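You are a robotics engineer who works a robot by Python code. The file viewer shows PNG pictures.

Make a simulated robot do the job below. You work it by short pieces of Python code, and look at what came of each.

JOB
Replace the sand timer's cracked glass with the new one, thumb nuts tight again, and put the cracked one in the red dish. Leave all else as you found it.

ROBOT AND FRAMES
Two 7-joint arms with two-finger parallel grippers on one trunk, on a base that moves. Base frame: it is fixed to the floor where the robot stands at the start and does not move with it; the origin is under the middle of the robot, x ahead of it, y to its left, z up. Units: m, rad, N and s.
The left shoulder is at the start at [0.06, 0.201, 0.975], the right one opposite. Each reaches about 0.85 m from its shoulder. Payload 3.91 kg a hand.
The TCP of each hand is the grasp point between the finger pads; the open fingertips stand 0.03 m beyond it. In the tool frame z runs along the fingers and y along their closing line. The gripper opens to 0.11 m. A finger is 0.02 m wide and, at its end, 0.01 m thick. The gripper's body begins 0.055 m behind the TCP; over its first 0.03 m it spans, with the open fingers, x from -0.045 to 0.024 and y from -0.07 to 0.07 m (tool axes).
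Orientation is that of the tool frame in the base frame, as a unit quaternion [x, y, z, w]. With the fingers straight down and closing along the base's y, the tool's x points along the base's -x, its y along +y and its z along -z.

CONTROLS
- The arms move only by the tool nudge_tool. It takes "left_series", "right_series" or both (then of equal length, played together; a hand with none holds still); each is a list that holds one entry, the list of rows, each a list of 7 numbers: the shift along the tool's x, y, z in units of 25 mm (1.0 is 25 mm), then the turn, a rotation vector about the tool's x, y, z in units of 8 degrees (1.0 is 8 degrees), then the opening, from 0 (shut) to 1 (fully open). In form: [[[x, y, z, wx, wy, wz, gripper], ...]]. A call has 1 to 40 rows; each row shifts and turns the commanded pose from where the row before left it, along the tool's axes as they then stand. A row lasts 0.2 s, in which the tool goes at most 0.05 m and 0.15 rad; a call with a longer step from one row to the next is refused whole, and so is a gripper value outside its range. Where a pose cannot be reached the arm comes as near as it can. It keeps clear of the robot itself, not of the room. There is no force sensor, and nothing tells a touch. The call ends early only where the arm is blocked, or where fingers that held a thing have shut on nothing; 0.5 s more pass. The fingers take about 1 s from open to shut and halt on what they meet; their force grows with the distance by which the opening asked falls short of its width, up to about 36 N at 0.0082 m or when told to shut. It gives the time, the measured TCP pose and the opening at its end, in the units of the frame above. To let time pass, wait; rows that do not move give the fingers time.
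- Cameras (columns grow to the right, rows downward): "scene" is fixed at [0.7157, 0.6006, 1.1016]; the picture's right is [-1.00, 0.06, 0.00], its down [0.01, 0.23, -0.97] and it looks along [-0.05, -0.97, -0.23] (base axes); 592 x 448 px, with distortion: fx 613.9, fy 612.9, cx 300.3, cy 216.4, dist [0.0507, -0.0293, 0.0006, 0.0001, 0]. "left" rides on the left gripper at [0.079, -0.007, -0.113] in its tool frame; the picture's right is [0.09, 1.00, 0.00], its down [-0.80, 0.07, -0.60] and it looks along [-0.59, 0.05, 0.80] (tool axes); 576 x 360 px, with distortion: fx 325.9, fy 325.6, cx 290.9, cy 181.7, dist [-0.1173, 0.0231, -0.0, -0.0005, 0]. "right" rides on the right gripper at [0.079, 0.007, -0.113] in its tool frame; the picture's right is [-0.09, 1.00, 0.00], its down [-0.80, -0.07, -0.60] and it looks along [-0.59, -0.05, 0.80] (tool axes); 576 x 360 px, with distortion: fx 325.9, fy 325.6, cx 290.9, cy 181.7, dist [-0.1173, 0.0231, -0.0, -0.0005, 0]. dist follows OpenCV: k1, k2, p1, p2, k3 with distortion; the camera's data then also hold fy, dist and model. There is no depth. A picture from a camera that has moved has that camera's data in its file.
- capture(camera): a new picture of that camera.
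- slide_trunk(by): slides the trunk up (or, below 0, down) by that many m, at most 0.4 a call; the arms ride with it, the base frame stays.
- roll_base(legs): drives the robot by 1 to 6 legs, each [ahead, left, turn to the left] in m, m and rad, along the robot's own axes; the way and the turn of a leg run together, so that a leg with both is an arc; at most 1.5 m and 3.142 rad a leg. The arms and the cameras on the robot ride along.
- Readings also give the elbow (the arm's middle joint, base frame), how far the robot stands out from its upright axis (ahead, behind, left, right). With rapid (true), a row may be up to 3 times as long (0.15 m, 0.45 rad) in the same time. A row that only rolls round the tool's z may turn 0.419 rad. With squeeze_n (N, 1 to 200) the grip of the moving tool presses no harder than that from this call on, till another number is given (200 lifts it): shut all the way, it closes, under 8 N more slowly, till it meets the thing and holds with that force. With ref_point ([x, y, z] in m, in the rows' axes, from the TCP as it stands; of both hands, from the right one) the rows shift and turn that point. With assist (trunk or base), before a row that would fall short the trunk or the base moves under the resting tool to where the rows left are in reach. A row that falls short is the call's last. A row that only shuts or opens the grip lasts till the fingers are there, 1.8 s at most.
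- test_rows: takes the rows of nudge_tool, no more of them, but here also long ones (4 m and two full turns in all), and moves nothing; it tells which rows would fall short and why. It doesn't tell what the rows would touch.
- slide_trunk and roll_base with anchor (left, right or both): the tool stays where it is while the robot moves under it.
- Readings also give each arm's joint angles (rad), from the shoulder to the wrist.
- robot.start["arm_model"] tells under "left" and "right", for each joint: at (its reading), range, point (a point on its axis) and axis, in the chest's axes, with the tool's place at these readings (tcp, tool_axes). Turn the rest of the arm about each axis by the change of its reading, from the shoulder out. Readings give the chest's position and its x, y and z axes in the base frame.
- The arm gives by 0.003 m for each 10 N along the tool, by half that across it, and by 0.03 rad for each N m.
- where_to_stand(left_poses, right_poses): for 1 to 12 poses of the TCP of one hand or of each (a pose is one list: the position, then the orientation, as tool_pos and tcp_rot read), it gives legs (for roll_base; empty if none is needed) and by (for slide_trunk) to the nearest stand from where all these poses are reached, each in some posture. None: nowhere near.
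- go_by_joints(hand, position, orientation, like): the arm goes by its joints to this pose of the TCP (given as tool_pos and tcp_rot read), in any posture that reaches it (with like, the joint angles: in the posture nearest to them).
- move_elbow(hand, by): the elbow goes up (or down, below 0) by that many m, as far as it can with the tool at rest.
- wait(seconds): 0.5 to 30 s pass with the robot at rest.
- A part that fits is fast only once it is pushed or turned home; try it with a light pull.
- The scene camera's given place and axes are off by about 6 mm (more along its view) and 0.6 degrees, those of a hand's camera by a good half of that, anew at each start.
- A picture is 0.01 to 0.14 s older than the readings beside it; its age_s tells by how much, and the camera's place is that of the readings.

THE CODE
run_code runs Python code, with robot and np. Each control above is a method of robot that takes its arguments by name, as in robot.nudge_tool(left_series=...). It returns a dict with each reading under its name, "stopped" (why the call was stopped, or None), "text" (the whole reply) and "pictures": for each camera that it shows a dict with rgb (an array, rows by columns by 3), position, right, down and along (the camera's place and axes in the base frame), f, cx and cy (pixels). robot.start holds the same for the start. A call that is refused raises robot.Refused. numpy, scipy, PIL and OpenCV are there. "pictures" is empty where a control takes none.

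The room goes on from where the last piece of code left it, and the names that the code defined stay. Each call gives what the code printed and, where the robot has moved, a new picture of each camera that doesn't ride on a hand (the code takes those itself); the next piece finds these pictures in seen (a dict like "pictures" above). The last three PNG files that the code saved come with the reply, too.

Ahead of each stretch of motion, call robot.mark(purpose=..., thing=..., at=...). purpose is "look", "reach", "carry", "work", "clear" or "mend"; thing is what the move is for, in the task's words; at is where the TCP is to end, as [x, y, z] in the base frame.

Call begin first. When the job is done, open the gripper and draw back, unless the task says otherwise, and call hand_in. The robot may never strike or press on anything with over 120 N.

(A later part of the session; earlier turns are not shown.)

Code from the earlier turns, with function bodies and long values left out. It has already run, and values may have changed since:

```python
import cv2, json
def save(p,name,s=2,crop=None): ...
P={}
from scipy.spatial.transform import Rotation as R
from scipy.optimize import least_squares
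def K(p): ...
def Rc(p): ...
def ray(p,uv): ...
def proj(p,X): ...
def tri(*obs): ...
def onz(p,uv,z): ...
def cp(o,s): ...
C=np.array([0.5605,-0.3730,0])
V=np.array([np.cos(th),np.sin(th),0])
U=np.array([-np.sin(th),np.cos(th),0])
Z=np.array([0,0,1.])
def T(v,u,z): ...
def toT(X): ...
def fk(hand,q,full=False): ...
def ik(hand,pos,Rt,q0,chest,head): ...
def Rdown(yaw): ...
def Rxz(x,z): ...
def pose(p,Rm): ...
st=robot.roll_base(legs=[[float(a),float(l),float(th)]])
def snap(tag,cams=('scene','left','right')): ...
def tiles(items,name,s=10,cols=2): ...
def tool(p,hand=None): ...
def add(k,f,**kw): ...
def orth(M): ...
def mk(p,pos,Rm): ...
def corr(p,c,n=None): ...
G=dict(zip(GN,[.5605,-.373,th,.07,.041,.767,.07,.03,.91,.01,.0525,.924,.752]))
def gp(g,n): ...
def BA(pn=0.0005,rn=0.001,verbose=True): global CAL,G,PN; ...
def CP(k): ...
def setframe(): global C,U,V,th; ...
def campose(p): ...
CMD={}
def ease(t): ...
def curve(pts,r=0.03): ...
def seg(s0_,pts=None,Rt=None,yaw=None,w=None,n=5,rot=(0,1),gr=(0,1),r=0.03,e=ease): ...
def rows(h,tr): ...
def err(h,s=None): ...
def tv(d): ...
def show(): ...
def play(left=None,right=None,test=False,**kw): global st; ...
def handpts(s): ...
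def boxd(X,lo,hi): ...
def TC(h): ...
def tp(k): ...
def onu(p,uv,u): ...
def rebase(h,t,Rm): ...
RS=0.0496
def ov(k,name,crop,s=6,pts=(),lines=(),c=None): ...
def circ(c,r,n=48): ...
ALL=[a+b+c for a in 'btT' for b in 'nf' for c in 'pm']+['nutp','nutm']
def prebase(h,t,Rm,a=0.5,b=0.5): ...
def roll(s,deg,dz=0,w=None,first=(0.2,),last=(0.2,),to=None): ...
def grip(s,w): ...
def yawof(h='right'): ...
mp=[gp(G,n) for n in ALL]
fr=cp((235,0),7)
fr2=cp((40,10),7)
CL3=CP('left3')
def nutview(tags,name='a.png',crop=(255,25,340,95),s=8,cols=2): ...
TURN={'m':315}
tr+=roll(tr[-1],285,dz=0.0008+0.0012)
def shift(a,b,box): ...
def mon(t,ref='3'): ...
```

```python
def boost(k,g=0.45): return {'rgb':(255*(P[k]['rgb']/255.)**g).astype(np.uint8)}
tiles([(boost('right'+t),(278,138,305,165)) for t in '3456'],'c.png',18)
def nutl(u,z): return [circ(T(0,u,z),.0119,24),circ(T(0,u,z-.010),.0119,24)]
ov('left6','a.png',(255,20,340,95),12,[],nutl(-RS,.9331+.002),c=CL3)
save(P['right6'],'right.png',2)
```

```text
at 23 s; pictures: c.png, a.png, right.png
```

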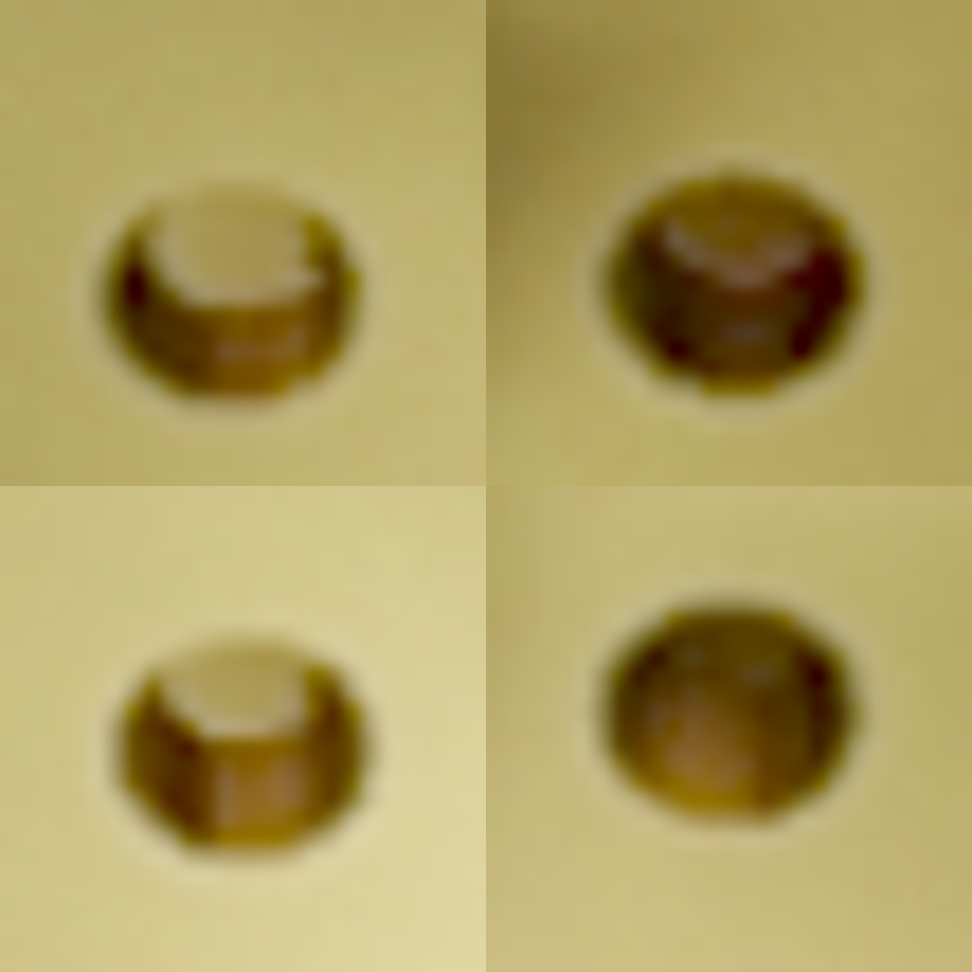

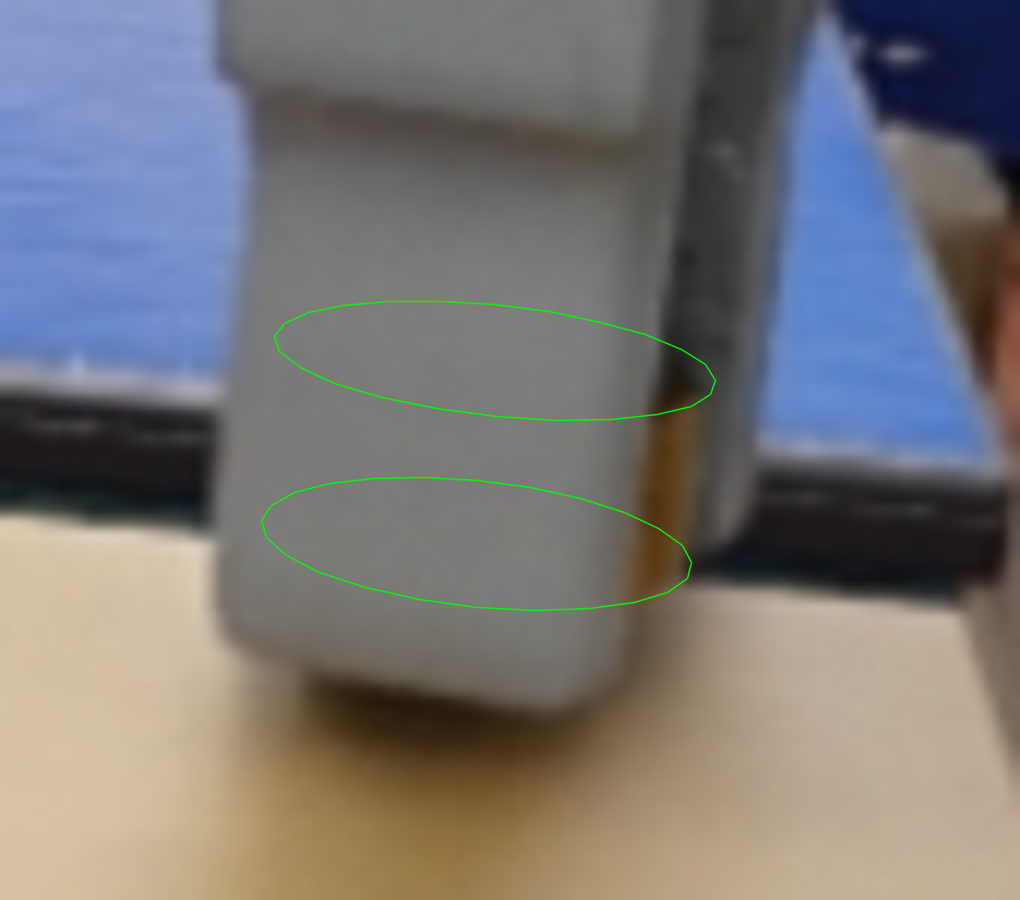

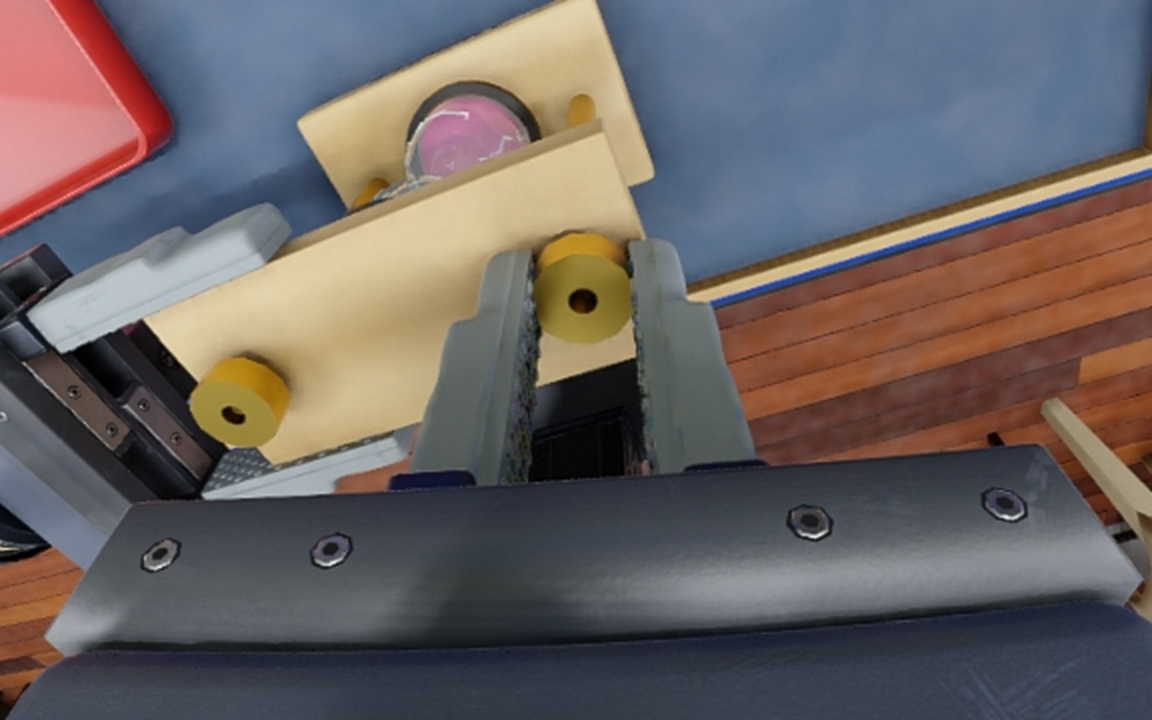

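```python
from scipy.ndimage import map_coordinates
def efit(views,x0,prior,rng=(4,3,2,1.5),thr=4):
    # views: list of (rgb, fn(x)->list of 2D polylines)
    x0=np.array(x0,float);x=x0.copy();prior=np.array(prior,float)
    def pn(fn,x):
        ls=fn(x);p=np.vstack([(l[1:]+l[:-1])/2 for l in ls]);t=np.vstack([l[1:]-l[:-1] for l in ls]);t/=np.linalg.norm(t,axis=1)[:,None];return p,np.c_[-t[:,1],t[:,0]]
    for rg in rng:
        M=[]
        for rgb,fn in views:
            p,n=pn(fn,x);s=np.arange(-rg-.5,rg+.51,.125);q=p[:,None]+s[None,:,None]*n[:,None]
            I=np.stack([map_coordinates(rgb[...,c].astype(float),[q[...,1],q[...,0]],order=3,mode='nearest') for c in range(3)],-1)
            g=np.linalg.norm(I[:,8:]-I[:,:-8],axis=-1);sm=s[4:-4];j=g.argmax(1)
            ok=(g.max(1)>thr)&(j>0)&(j<len(sm)-1)&(p[:,0]>2)&(p[:,1]>2)&(p[:,0]<rgb.shape[1]-3)&(p[:,1]<rgb.shape[0]-3)
            M.append((p+sm[j][:,None]*n,n,ok*np.minimum(1,g.max(1)/25)))
        def f(x): return np.r_[np.concatenate([((pn(fn,x)[0]-m)*n).sum(1)*w/0.4 for (_,fn),(m,n,w) in zip(views,M)]),(x-x0)/prior]
        r=least_squares(f,x,loss='cauchy',f_scale=1.5,x_scale=prior);x=r.x
    return x,float(np.median(np.abs(r.fun[:-len(x)]))*.4)
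def line(a,b,n): return np.linspace(a,b,n+1)
def nutfit(k,z0=0.0185,held=False,name=None):
    c=TC('right');best=None
    def fn(x):
        o=[];vs=[np.array([x[0]+.0119*np.cos(a),x[1]+.0119*np.sin(a),x[2]]) for a in x[3]+np.radians(15+30*np.arange(13))]
        for a,b in zip(vs,vs[1:]):
            m=(a+b)/2-x[:3]
            if held and abs(m[1])>.0105: continue
            o.append(proj(c,line(a,b,5)))
        o.append(proj(c,[[x[0]+.0032*np.cos(a),x[1]+.0032*np.sin(a),x[2]] for a in np.linspace(.9,2*np.pi-.9,20)]))
        return o
    res=[]
    for ph in np.radians([-10,0,10]):
        keep=[i for i in range(12) if not(held and abs(np.sin(ph+np.radians(30+30*i)))>.92)]
        def fn(x):
            vs=[np.array([x[0]+.0119*np.cos(a),x[1]+.0119*np.sin(a),x[2]]) for a in x[3]+np.radians(15+30*np.arange(13))]
            return [proj(c,line(vs[i],vs[i+1],5)) for i in keep]+[proj(c,line(vs[i],vs[i+1],4)+[0,0,.010]) for i in(10,11,0)]+[proj(c,[[x[0]+.0032*np.cos(a),x[1]+.0032*np.sin(a),x[2]] for a in np.linspace(.9,2*np.pi-.9,20)])]
        x,e=efit([(P[k]['rgb'],fn)],[0,0,z0,ph],[.003,.003,.003,.3],rng=(5,3,2,1.5));res.append((e,x))
    e,x=min(res,key=lambda a:a[0]);print(k,'nut in tool mm',(x[:3]*1e3).round(2),'phase(cw) deg',round((np.degrees(x[3])+15)%30-15,1),'e',round(e,2));return x
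BA(pn=0.0007,rn=0.0012,verbose=False);print(G,CAL);CL3=CP('left3');setframe()
for t,h in(('3',0),('4',1),('5',0),('6',1)): nutfit('right'+t,held=h)
```

```text
{'cx': np.float64(0.5575717319873583), 'cy': np.float64(-0.36703611858692614), 'yaw': np.float64(-0.3383473347981092), 'bl': np.float64(0.06908277928379439), 'bw': np.float64(0.041083563423609706), 'bz': np.float64(0.7754661972943326), 'tl': np.float64(0.065507521059016), 'tw': np.float64(0.029603610297967667), 'tz': np.float64(0.918868773508855), 'tt': np.float64(0.01130987627313577), 'rs': np.float64(0.04958564263656976), 'nz': np.float64(0.9330684747559866), 'fz': np.float64(0.7609430320758482)} {'scene': array([ 0.0062, -0.0063, -0.0067,  0.0022, -0.0023,  0.007 ]), 'left': array([ 0.0004,  0.0023,  0.    , -0.003 , -0.0048, -0.0053]), 'right': array([ 0.0007, -0.002 ,  0.0076, -0.0024, -0.0046,  0.0088])}
right3 nut in tool mm [-0.95 -0.33 18.95] phase(cw) deg -0.3 e 0.1
right4 nut in tool mm [-0.17  0.17 18.13] phase(cw) deg -0.2 e 0.12
right5 nut in tool mm [ 0.85  0.17 17.5 ] phase(cw) deg 0.7 e 0.09
right6 nut in tool mm [ 1.75  0.19 17.82] phase(cw) deg 7.9 e 0.12
at 23 s; pictures: none, as the robot has not moved
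```

```python
CMD['right'][0]=CMD['right'][0]-0.0009*V-0.0003*U
tr=grip(CMD['right'],0.032)
tr+=roll(tr[-1],-308,to=T(0,-RS,0.9538))
play(right=tr);snap('7');mon('7');nutfit('right7');print(yawof())
def holeL(t,u,z0):
    uv=proj(CL3,T(0,u,z0))[0];rx=8 if u<0 else 13;ry=4 if u<0 else 7
    g=P['left'+t]['rgb'].astype(float).mean(2)
    for _ in range(4):
        yy,xx=np.mgrid[:g.shape[0],:g.shape[1]];m=((xx-uv[0])/rx)**2+((yy-uv[1]-.09*(xx-uv[0]))/ry)**2<1
        lo,hi=g[m].min(),np.percentile(g[m],70);w=np.clip((hi*.85+lo*.15-g)/(.6*(hi-lo)),0,1)*m;uv=np.array([(w*xx).sum(),(w*yy).sum()])/w.sum()
    return uv.round(2),(toT(onu(CL3,uv,u))*1e3).round(2)
for t,z in(('3',.933),('5',.934),('7',.935)): print(t,holeL(t,-RS,z),holeL(t,RS,.933))
nutview(['5','7']);tiles([(P['right5'],(260,115,322,180)),(P['right7'],(260,115,322,180))],'c.png',11)
```

```text
t 26.6 stopped None chest [0.1487, -0.021, 0.9745]
left cmd [-0.0002  0.0523  0.9112] err mm [-1.8 -1.1  1.1] mrad [-0.  3.  4.] w 0.0597 q [-0.014, 1.091, 0.323, 1.553, 1.381, 0.941, 0.588]
right cmd [ 0.     -0.0496  0.9538] err mm [ 0.9  0.4 -0.1] mrad [-1. -3. -7.] w 0.0326 q [0.04, 0.468, 0.148, 1.484, -0.44, 1.253, 2.749]
left bg (array([-0.21, -0.56]), 0.998) scene base (array([0.83, 0.05]), 0.997)
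right7 nut in tool mm [-1.13  0.34 18.62] phase(cw) deg 0.4 e 0.1
-143.05296359988543
3 (array([295.57,  52.42]), array([ -0.08, -49.6 , 933.05])) (array([300.82, 119.28]), array([ -1.71,  49.6 , 933.01]))
5 (array([294.95,  50.91]), array([  0.42, -49.6 , 933.97])) (array([296.55, 119.01]), array([ -0.02,  49.6 , 932.96]))
7 (array([297.4 ,  50.21]), array([ -1.11, -49.6 , 934.58])) (array([298.66, 118.26]), array([ -0.81,  49.6 , 933.37]))
at 27 s; pictures: scene, a.png, c.png
```

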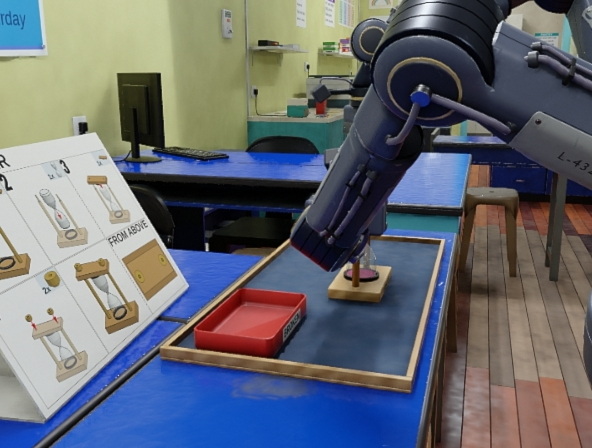

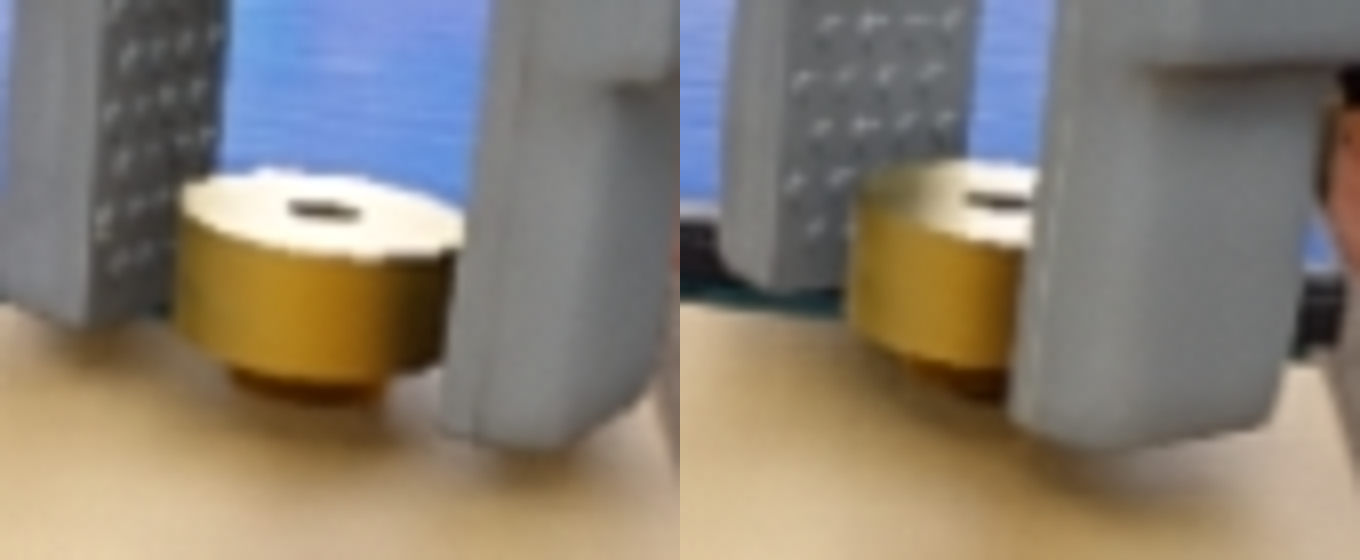

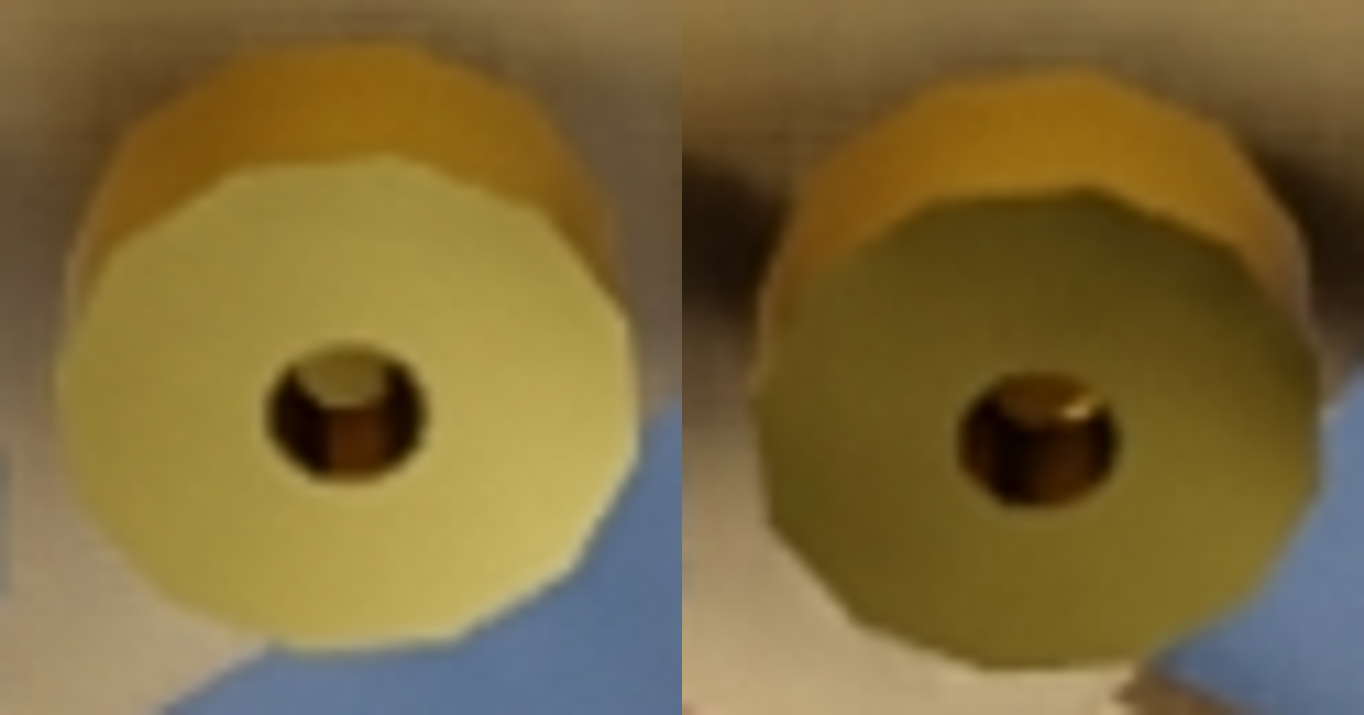

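```python
def centre(x,g=0.6,z=None,w=0.028):
    p,Rm,_=CMD['right'];d=np.array([x[0]*g,x[1]*g,0 if z is None else (x[2]-z)*g]);return [[p+Rm@d,Rm,w]]
def pull(tr,dz,n=4):
    for i,s in enumerate(tr[-n:]): s[0]=s[0]+Z*dz*(i+1)/n
    return tr
tr=centre(np.array([-.00113,.00034,.0186]));tr+=grip(tr[-1],0.013)
tr+=pull(roll(tr[-1],275,dz=0.0008),0.0025);TURN['m']+=275-8
play(right=tr);snap('8');mon('8');nutfit('right8',held=1)
nutview(['7','8']);tiles([(P['right7'],(260,115,322,180)),(P['right8'],(260,115,322,180))],'c.png',11)
```

```text
t 30.7 stopped None chest [0.1491, -0.0215, 0.975]
left cmd [-0.0002  0.0523  0.9112] err mm [-1.7 -1.1  1.2] mrad [-1.  7.  4.] w 0.0597 q [-0.014, 1.093, 0.323, 1.553, 1.382, 0.941, 0.586]
right cmd [-0.0004 -0.0502  0.9571] err mm [ 0.5 -0.2 -1.7] mrad [-0.  6.  0.] w 0.0213 q [0.572, 0.663, 1.011, 1.478, -0.878, 1.491, -1.766]
left bg (array([-0.15, -0.16]), 0.999) scene base (array([ 0.91, -0.12]), 0.996)
right8 nut in tool mm [-0.28  0.16 18.59] phase(cw) deg -7.9 e 0.11
at 31 s; pictures: scene, a.png, c.png
```

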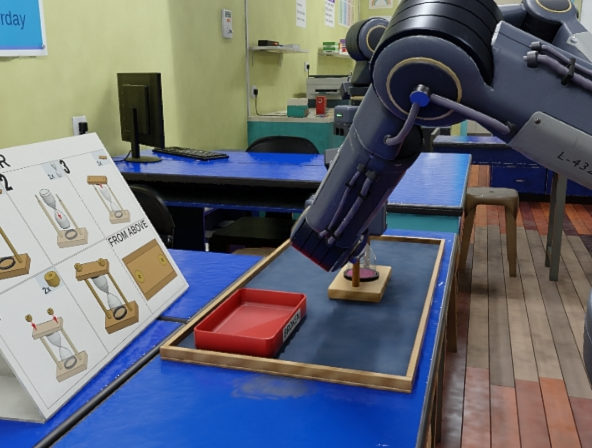

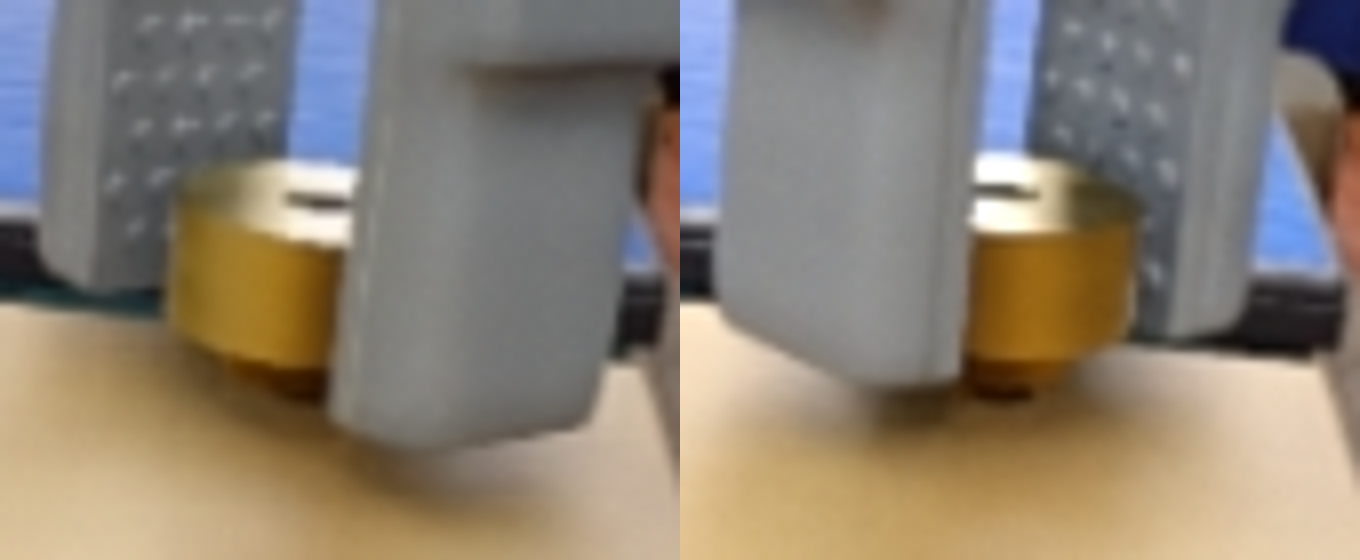

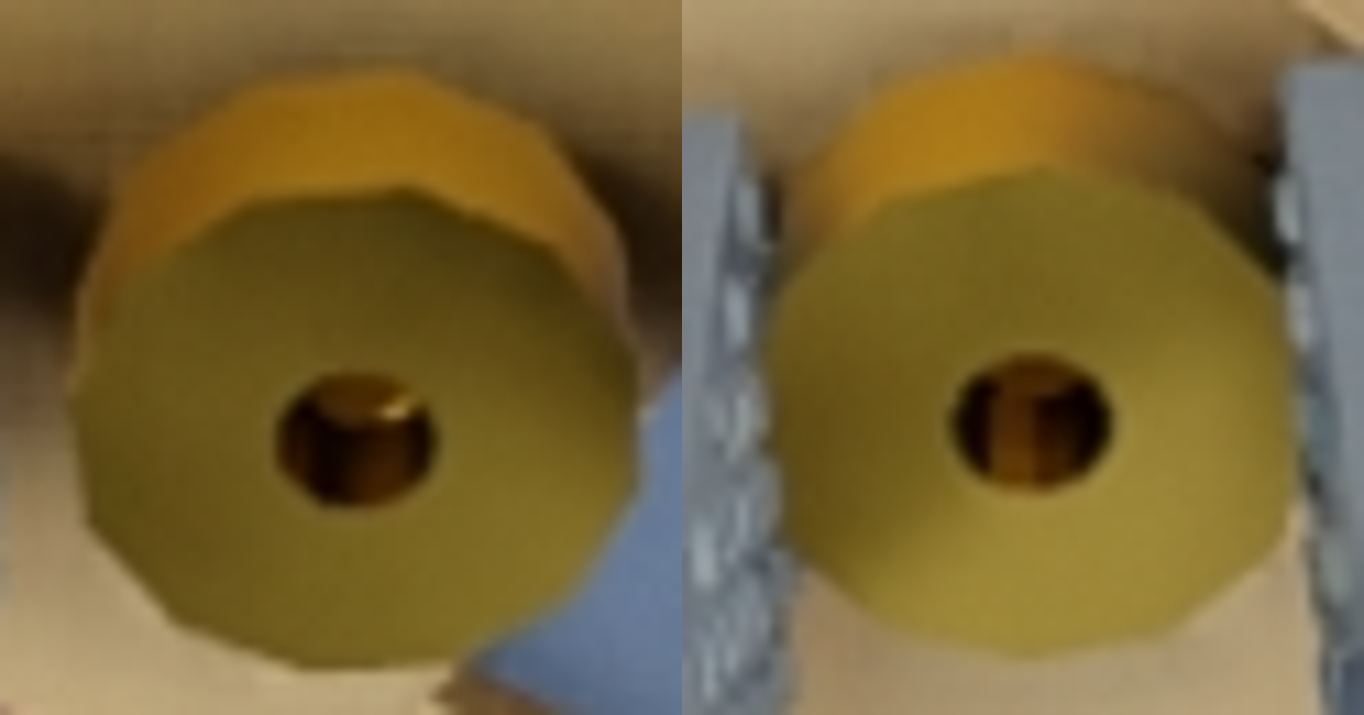

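```python
TURN['m']+=8
def nutz(t,u,z0,side=-1,span=0.004):
    # front rims of the nut head in the left picture; returns the top's height
    rgb=P['left'+t]['rgb'].astype(float);an=np.radians(np.linspace(20,62,12));zs=np.arange(z0-0.002,z0+span,0.00005);sc=[]
    for z in zs:
        s=0
        for dz in(0,-.010):
            q=proj(CL3,[T(side*.0117*np.sin(a),u+.0117*np.cos(a),z+dz) for a in an])
            I=[np.stack([map_coordinates(rgb[...,c],[q[:,1]+d,q[:,0]],order=1) for c in range(3)],-1) for d in(-.7,.7)]
            s+=np.sqrt(np.linalg.norm(I[0]-I[1],axis=1)).mean()
        sc.append(s)
    return zs[int(np.argmax(sc))]
print([round(nutz(t,-RS,z,sd)*1e3,2) for t,z,sd in(('3',.933,1),('5',.934,1),('7',.935,1),('8',.9355,-1))])
N=8;PH=-7.9
def tag():
    global N;N+=1;return str(N)
def ph(x): return (np.degrees(x[3])+15)%30-15
def unscrew_cycle(nm,lo=-148,hi=138,back=0.0025):
    global PH
    u=RS if nm=='p' else -RS
    y=yawof();tgt=lo+((y-PH-lo)%30)
    tr=grip(CMD['right'],0.032);tr+=roll(tr[-1],tgt-y,dz=-back)
    play(right=tr);t=tag();snap(t);x=nutfit('right'+t);p0=ph(x)
    zp=.933+TURN[nm]/360*.00105;print('  released: height',round(nutz(t,u,zp,1)*1e3-933,2),'pred',round(zp*1e3-933,2))
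    assert st['stopped'] is None and np.hypot(*x[:2])<.003
    tr=centre(x,z=0.0183);tr+=grip(tr[-1],0.013);tr+=pull(roll(tr[-1],hi-tgt,dz=(hi-tgt)/360*.001),0.0025)
    play(right=tr);t2=tag();snap(t2);mon(t2);x=nutfit('right'+t2,held=1);PH=ph(x);TURN[nm]+=hi-tgt-(PH-p0)
    zp=.933+TURN[nm]/360*.00105;z=nutz(t2,u,zp);print('== turns',round(TURN[nm]/360,2),'height',round(z*1e3-933,2),'pred',round(zp*1e3-933,2))
    return t,t2,z-zp
t,t2,d=unscrew_cycle('m');nutview([t,t2])
```

```text
[np.float64(932.9), np.float64(933.7), np.float64(934.5), np.float64(935.7)]
t 34.3 stopped None chest [0.1489, -0.0214, 0.9748]
left cmd [-0.0002  0.0523  0.9112] err mm [-1.6 -1.1  1.2] mrad [0. 4. 3.] w 0.0597 q [-0.014, 1.093, 0.323, 1.553, 1.382, 0.939, 0.586]
right cmd [-0.0004 -0.0502  0.9546] err mm [ 1.1 -0.3  0.4] mrad [ 2.  4. -5.] w 0.0325 q [0.059, 0.475, 0.176, 1.477, -0.45, 1.265, 2.525]
right9 nut in tool mm [-0.51 -0.2  18.13] phase(cw) deg -0.3 e 0.1
  released: height 2.25 pred 2.55
t 38.4 stopped None chest [0.1471, -0.0217, 0.9752]
left cmd [-0.0002  0.0523  0.9112] err mm [-1.8 -1.   1.2] mrad [0. 4. 3.] w 0.0597 q [-0.014, 1.091, 0.323, 1.555, 1.381, 0.939, 0.588]
right cmd [-0.0007 -0.0503  0.9579] err mm [ 0.6 -0.   0.8] mrad [-1.  4.  1.] w 0.0215 q [0.585, 0.668, 1.04, 1.471, -0.887, 1.51, -1.864]
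left bg (array([ 0.05, -0.68]), 0.998) scene base (array([0.7 , 0.01]), 0.997)
right10 nut in tool mm [-0.02  0.23 18.46] phase(cw) deg -8.4 e 0.09
== turns 3.2 height 3.81 pred 3.36
at 38 s; pictures: scene, a.png
```

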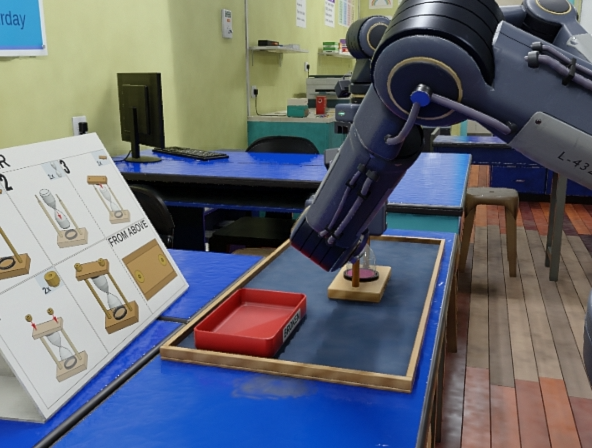

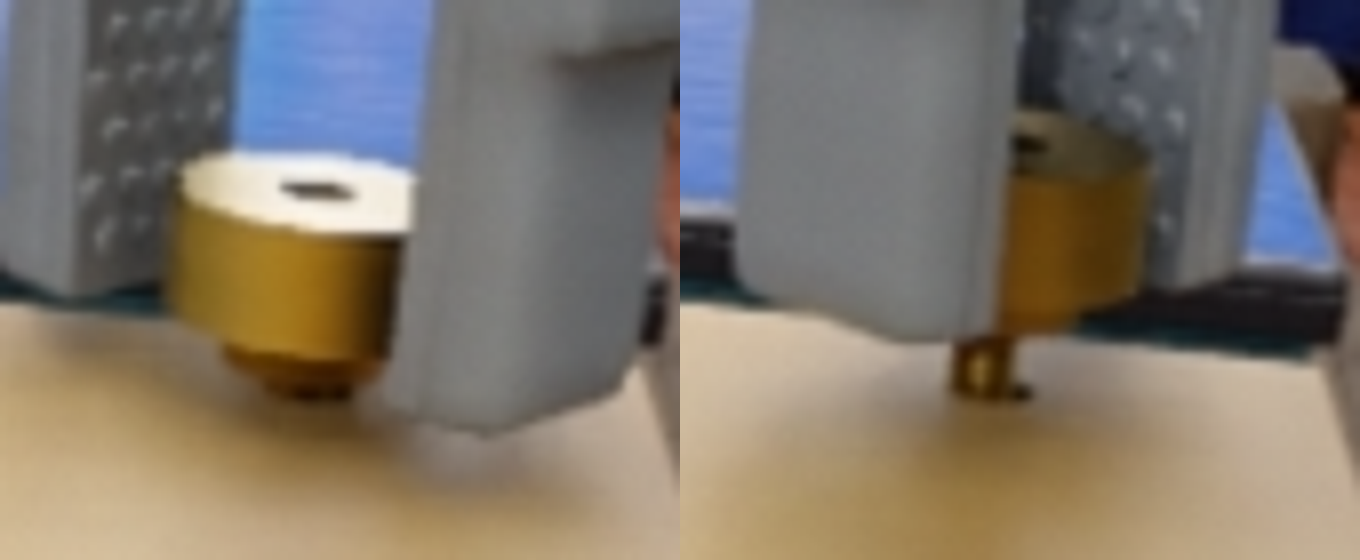

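```python
f2=cp((425,28),7)
def sandfn(k):
    c=CP(k);return lambda x:[proj(c,circ(T(x[0],x[1],x[2]),x[3],40))]
g0,e=tri((CP('right2'),f2(290,1026-770)),(CP('left2'),cp((200,0),7)(260,765)),(CP('right1'),cp((240,130),6)(188,536)),(CP('left1'),cp((10,15),6)(204,574)));print(toT(g0),e)
xs,e=efit([(P[k]['rgb'],sandfn(k)) for k in('right2','right3','left2','right1','left1')],np.r_[toT(g0),.023],[.003]*4,rng=(2,1.5,1.5));print(xs,e)
gv,gu=xs[:2]
ls=[circ(T(gv,gu,z),r) for z,r in((.761,.018),(.767,.025),(xs[2],xs[3]),(.887,.025),(.893,.018))]
ov('left2','a.png',(200,20,280,145),9,[],ls);ov('right2','b.png',(425,28,565,145),8,[],ls)
# floor height from the felt's texture
def ortho(k,z,v0,v1,u0,u1,s=.001):
    vv,uu=np.mgrid[v0:v1:s,u0:u1:s];X=C+vv.reshape(-1,1)*V+uu.reshape(-1,1)*U+z*Z;q=proj(CP(k),X)
    return np.stack([map_coordinates(P[k]['rgb'][...,c].astype(float),[q[:,1],q[:,0]],order=1) for c in range(3)],-1).reshape(*vv.shape,3)
from scipy.ndimage import gaussian_filter as gf
for z in np.arange(.751,.771,.002):
    o=[]
    for k in('right1','right4','right6'):
        a=np.log(ortho(k,z,-.07,.02,-.24,-.11).mean(2)+1);a=gf(a,2)-gf(a,8);o.append(a[8:-8,8:-8].ravel())
    print(round(z,3),np.corrcoef(o)[0,1:])
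```

```text
[ 0.0695 -0.1996  0.7839] [0.0004, 0.0004, 0.0003, 0.0007]
[ 0.0695 -0.1993  0.7844  0.0232] 0.2665028094193085
0.751 [ 0.5327 -0.0053]
0.753 [0.7215 0.0117]
0.755 [0.8291 0.0143]
0.757 [ 0.8233 -0.0011]
0.759 [ 0.713  -0.0303]
0.761 [ 0.5409 -0.0597]
0.763 [ 0.3508 -0.0838]
0.765 [ 0.1719 -0.0988]
0.767 [ 0.0116 -0.0981]
0.769 [-0.1288 -0.079 ]
0.771 [-0.2451 -0.0486]
at 38 s; pictures: a.png, b.png
```

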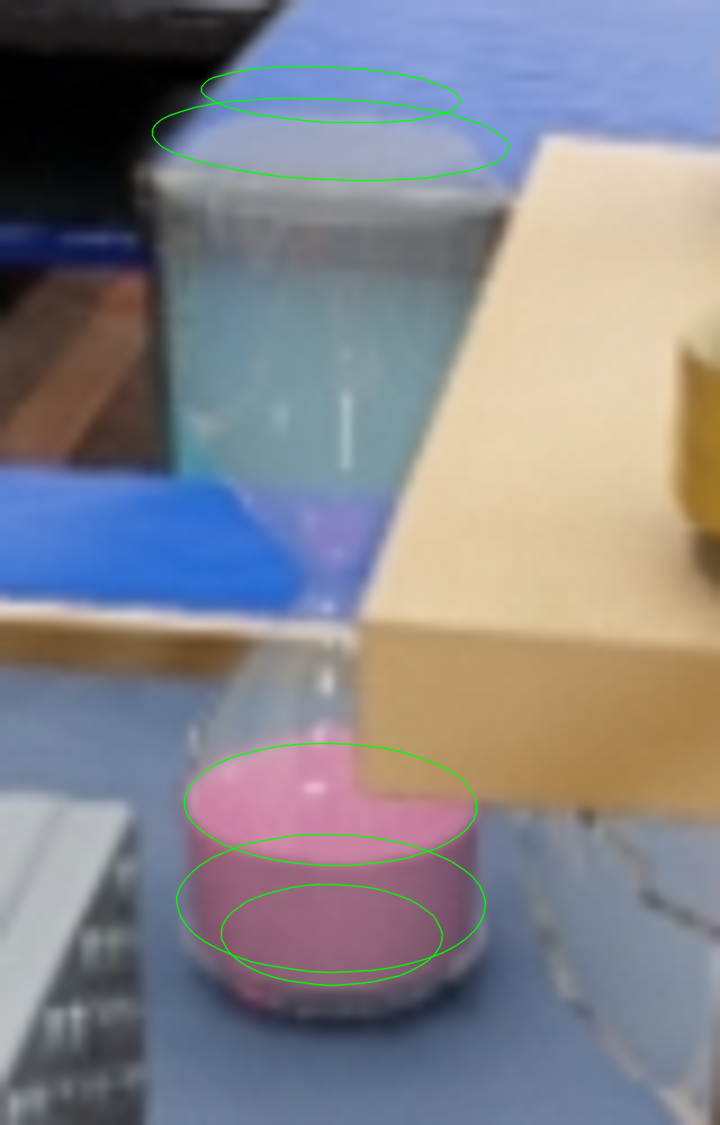

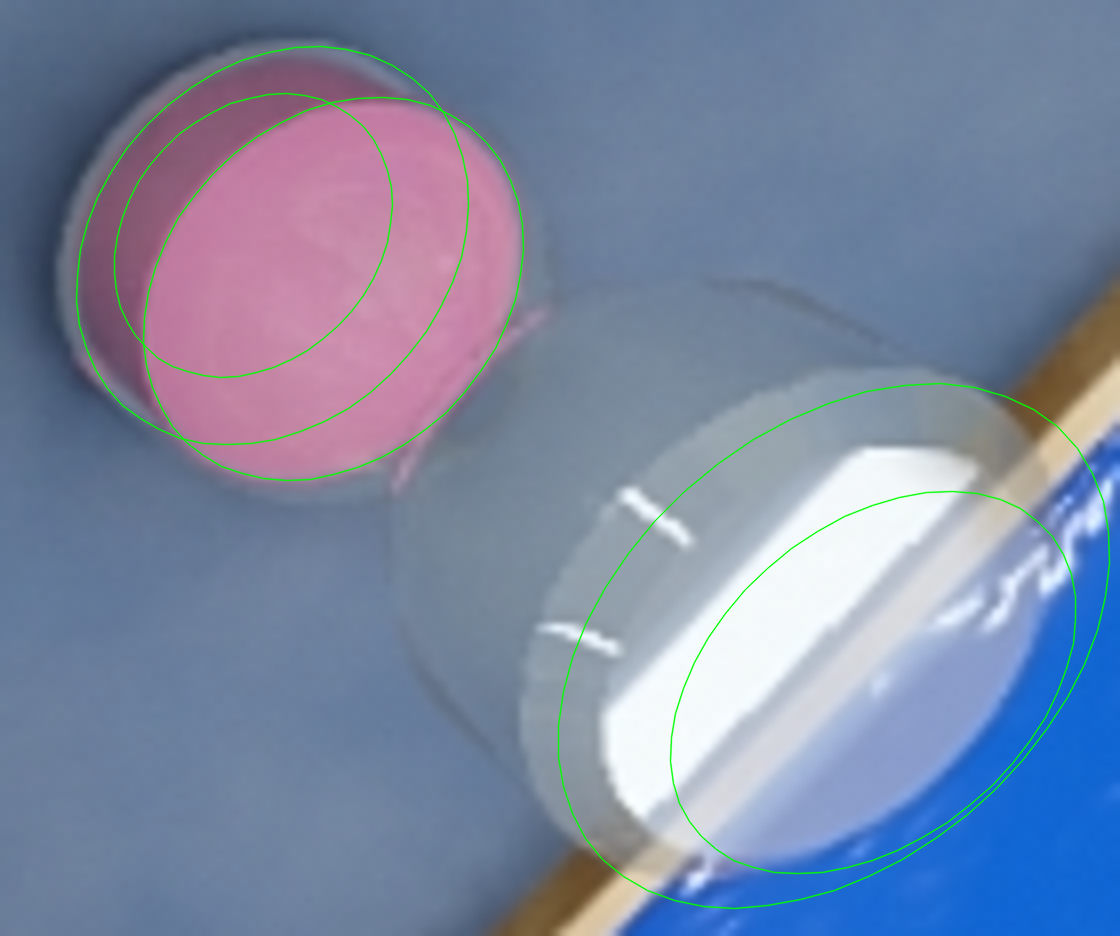

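```python
def arc(c,r,a0,a1,n=20): return [np.array(c)+r*(np.cos(a)*V+np.sin(a)*U) for a in np.linspace(a0,a1,n+1)]
def glassfn(k,bottom=True):
    c=CP(k);d=toT(c['position'])-[gv,gu,0];a=np.arctan2(d[1],d[0])
    def fn(x):
        o=[proj(c,circ(T(x[0],x[1],x[4]),x[5],50))]
        if bottom: o+=[proj(c,arc(T(x[0],x[1],x[2]),x[3],a-2,a+2,30)),proj(c,arc(T(x[0],x[1],x[6]),x[5],a-1.3,a+1.3))]
        return o
    return fn
xg,e=efit([(P[k]['rgb'],glassfn(k,b)) for k,b in(('right2',1),('right3',1),('left2',1),('left3',0))],[gv,gu,.7844,.0232,.8815,.0255,.760],[.003]*7,rng=(1.5,1.5,1));print(xg,e)
gv,gu=xg[:2]
ls=[circ(T(gv,gu,z),r) for z,r in((xg[6]-.005,.019),(xg[6],xg[5]),(xg[4],xg[5]),(xg[4]+.005,.019))]
ov('left2','a.png',(200,20,280,145),9,[],ls);ov('right3','b.png',(420,65,565,200),7,[],ls)
for z in np.arange(.751,.761,.001):
    o=[]
    for k in('right1','right4','right2','right3'):
        a=np.log(ortho(k,z,-.07,.02,-.27,-.15).mean(2)+1);a=gf(a,2)-gf(a,8);o.append(a[8:-8,8:-8].ravel())
    print(round(z,3),np.corrcoef(o)[0,1:])
```

```text
[ 0.0696 -0.199   0.7845  0.0231  0.8811  0.025   0.7613] 0.22543944696635096
0.751 [0.575  0.4668 0.2152]
0.752 [0.6677 0.563  0.2532]
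0.753 [0.7433 0.6481 0.286 ]
0.754 [0.7977 0.716  0.3085]
0.755 [0.8248 0.7594 0.3178]
0.756 [0.8232 0.7776 0.3135]
0.757 [0.7937 0.7683 0.2947]
0.758 [0.7392 0.7329 0.266 ]
0.759 [0.6663 0.6744 0.229 ]
0.76 [0.5804 0.5988 0.186 ]
0.761 [0.4878 0.512  0.1415]
at 38 s; pictures: a.png, b.png
```

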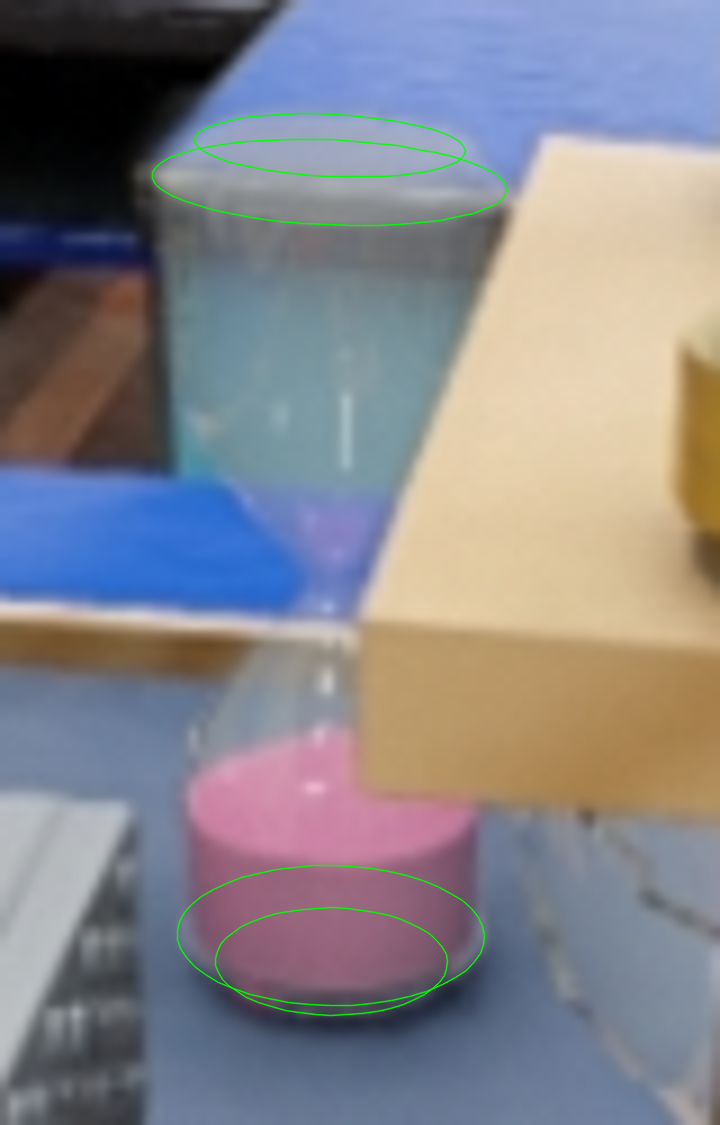

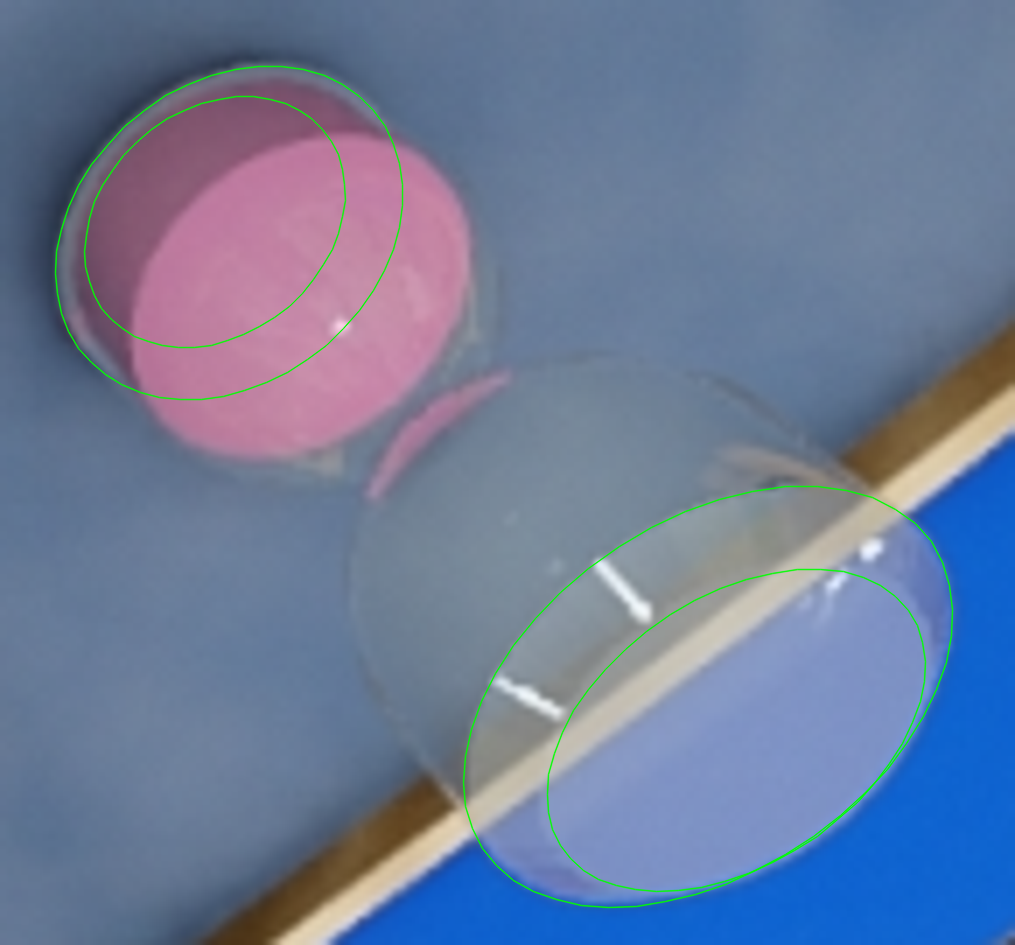

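```python
FZ=0.756
def clear(tr):
    o=[]
    for s in tr:
        X=handpts(s);dg=np.hypot(np.maximum(0,np.hypot(X[:,0]-gv,X[:,1]-gu)-.025),np.maximum(0,X[:,2]-.886)).min()
        o.append((round(float(boxd(X,(-.03,-.066,.76),(.03,.066,.919))),3),round(float(dg),3)))
    return o
PARK={'m':(-0.055,-0.235),'p':(-0.055,-0.175)}
s=CMD['right'];p0=s[0]
tr=[[p0+Z*d,s[1],s[2]] for d in(0.003,0.009)]
pv,pu=PARK['m']
tr+=seg(tr[-1],[p0+Z*.03,T(pv,pu,0.95),T(pv,pu,FZ+0.0325)],yaw=-np.radians(yawof()),n=14,r=0.07,rot=(0,.75))
print(clear(tr));play(right=tr,test=True)
if min(min(c) for c in clear(tr))>0.008:
    robot.mark(purpose='carry',thing='first thumb nut (onto the tray)',at=list(map(float,tr[-1][0])))
    play(right=tr);t=tag();snap(t);nutfit('right'+t,held=1);save(P['right'+t],'right.png',2);save(P['scene'+t],'a.png',8,(365,200,455,270))
```

```text
[(0.012, 0.132), (0.018, 0.134), (0.023, 0.137), (0.033, 0.139), (0.032, 0.125), (0.039, 0.104), (0.059, 0.088), (0.086, 0.08), (0.103, 0.08), (0.099, 0.089), (0.097, 0.084), (0.098, 0.068), (0.099, 0.062), (0.099, 0.062), (0.099, 0.062), (0.099, 0.062)]
right_series 16 max step 0.03688785698822107 0.34225867536233556
every row is in reach
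Traceback (most recent call last):
  File "code28", line 17, in <module>
    play(right=tr);t=tag();snap(t);nutfit('right'+t,held=1);save(P['right'+t],'right.png',2);save(P['scene'+t],'a.png',8,(365,200,455,270))
    ~~~~^^^^^^^^^^
  File "code10", line 53, in play
    st=robot.nudge_tool(**a,**kw)
Refused: row 4 steps farther than a row can; nothing moved
at 38 s; pictures: scene
```

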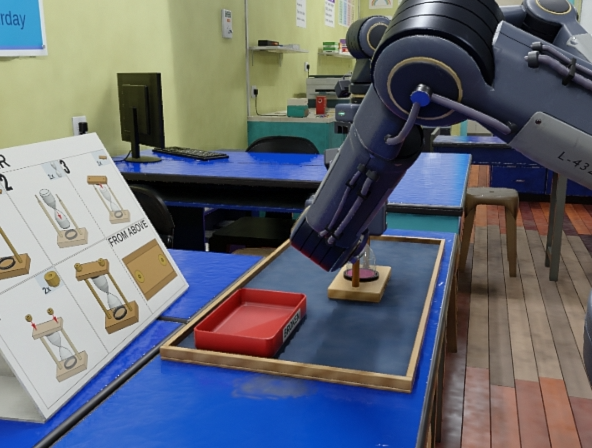

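```python
def trap(t,a=0.15):
    t=float(np.clip(t,0,1));v=1/(1-a)
    return v*t*t/(2*a) if t<a else (1-v*(1-t)**2/(2*a) if t>1-a else v*(t-a/2))
def seg(s0_,pts=None,Rt=None,yaw=None,w=None,n=5,rot=(0,1),gr=(0,1),r=0.03,e=ease):
    p0,R0,w0=s0_;f,_=curve([p0]+(list(pts) if pts is not None else [p0]),r)
    rv=np.zeros(3);yaw=yaw or 0;Ry=R.from_rotvec(Z*yaw).as_matrix()
    if Rt is not None: rv=R.from_matrix((Ry@R0).T@Rt).as_rotvec()
    w=w0 if w is None else w;out=[]
    for i in range(1,n+1):
        t=e(i/n);a=trap((i/n-rot[0])/(rot[1]-rot[0]));g=np.clip((i/n-gr[0])/(gr[1]-gr[0]),0,1)
        out.append([f(t),R.from_rotvec(Z*yaw*a).as_matrix()@R0@R.from_rotvec(rv*a).as_matrix(),w0+(w-w0)*g])
    return out
tr=[[p0+Z*d,s[1],s[2]] for d in(0.003,0.008)]
tr+=seg(tr[-1],[p0+Z*.03,T(pv,pu,0.95),T(pv,pu,FZ+0.0325)],yaw=-np.radians(yawof()),n=19,r=0.07)
assert min(min(c) for c in clear(tr))>0.008
robot.mark(purpose='carry',thing='first thumb nut (onto the tray)',at=list(map(float,tr[-1][0])))
play(right=tr);t=tag();snap(t);nutfit('right'+t,held=1);save(P['right'+t],'right.png',2);save(P['scene'+t],'a.png',10,(365,200,455,270));ov('left'+t,'b.png',(255,30,340,90),12,[T(0,-RS,.919),T(0,-RS,.930)],c=CL3)
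```

```text
t 42.9 stopped None chest [0.1469, -0.0219, 0.975]
left cmd [-0.0002  0.0523  0.9112] err mm [-1.8 -1.   1.2] mrad [-0.  6.  5.] w 0.0597 q [-0.014, 1.091, 0.321, 1.553, 1.381, 0.941, 0.59]
right cmd [-0.055  -0.235   0.7885] err mm [-0.4 -1.2  1.1] mrad [-0.  2. -3.] w 0.0215 q [0.813, 0.628, 0.471, 1.623, -0.759, 0.93, 0.024]
right11 nut in tool mm [-0.05  0.2  18.55] phase(cw) deg -9.1 e 0.1
at 43 s; pictures: scene, right.png, a.png, b.png
```

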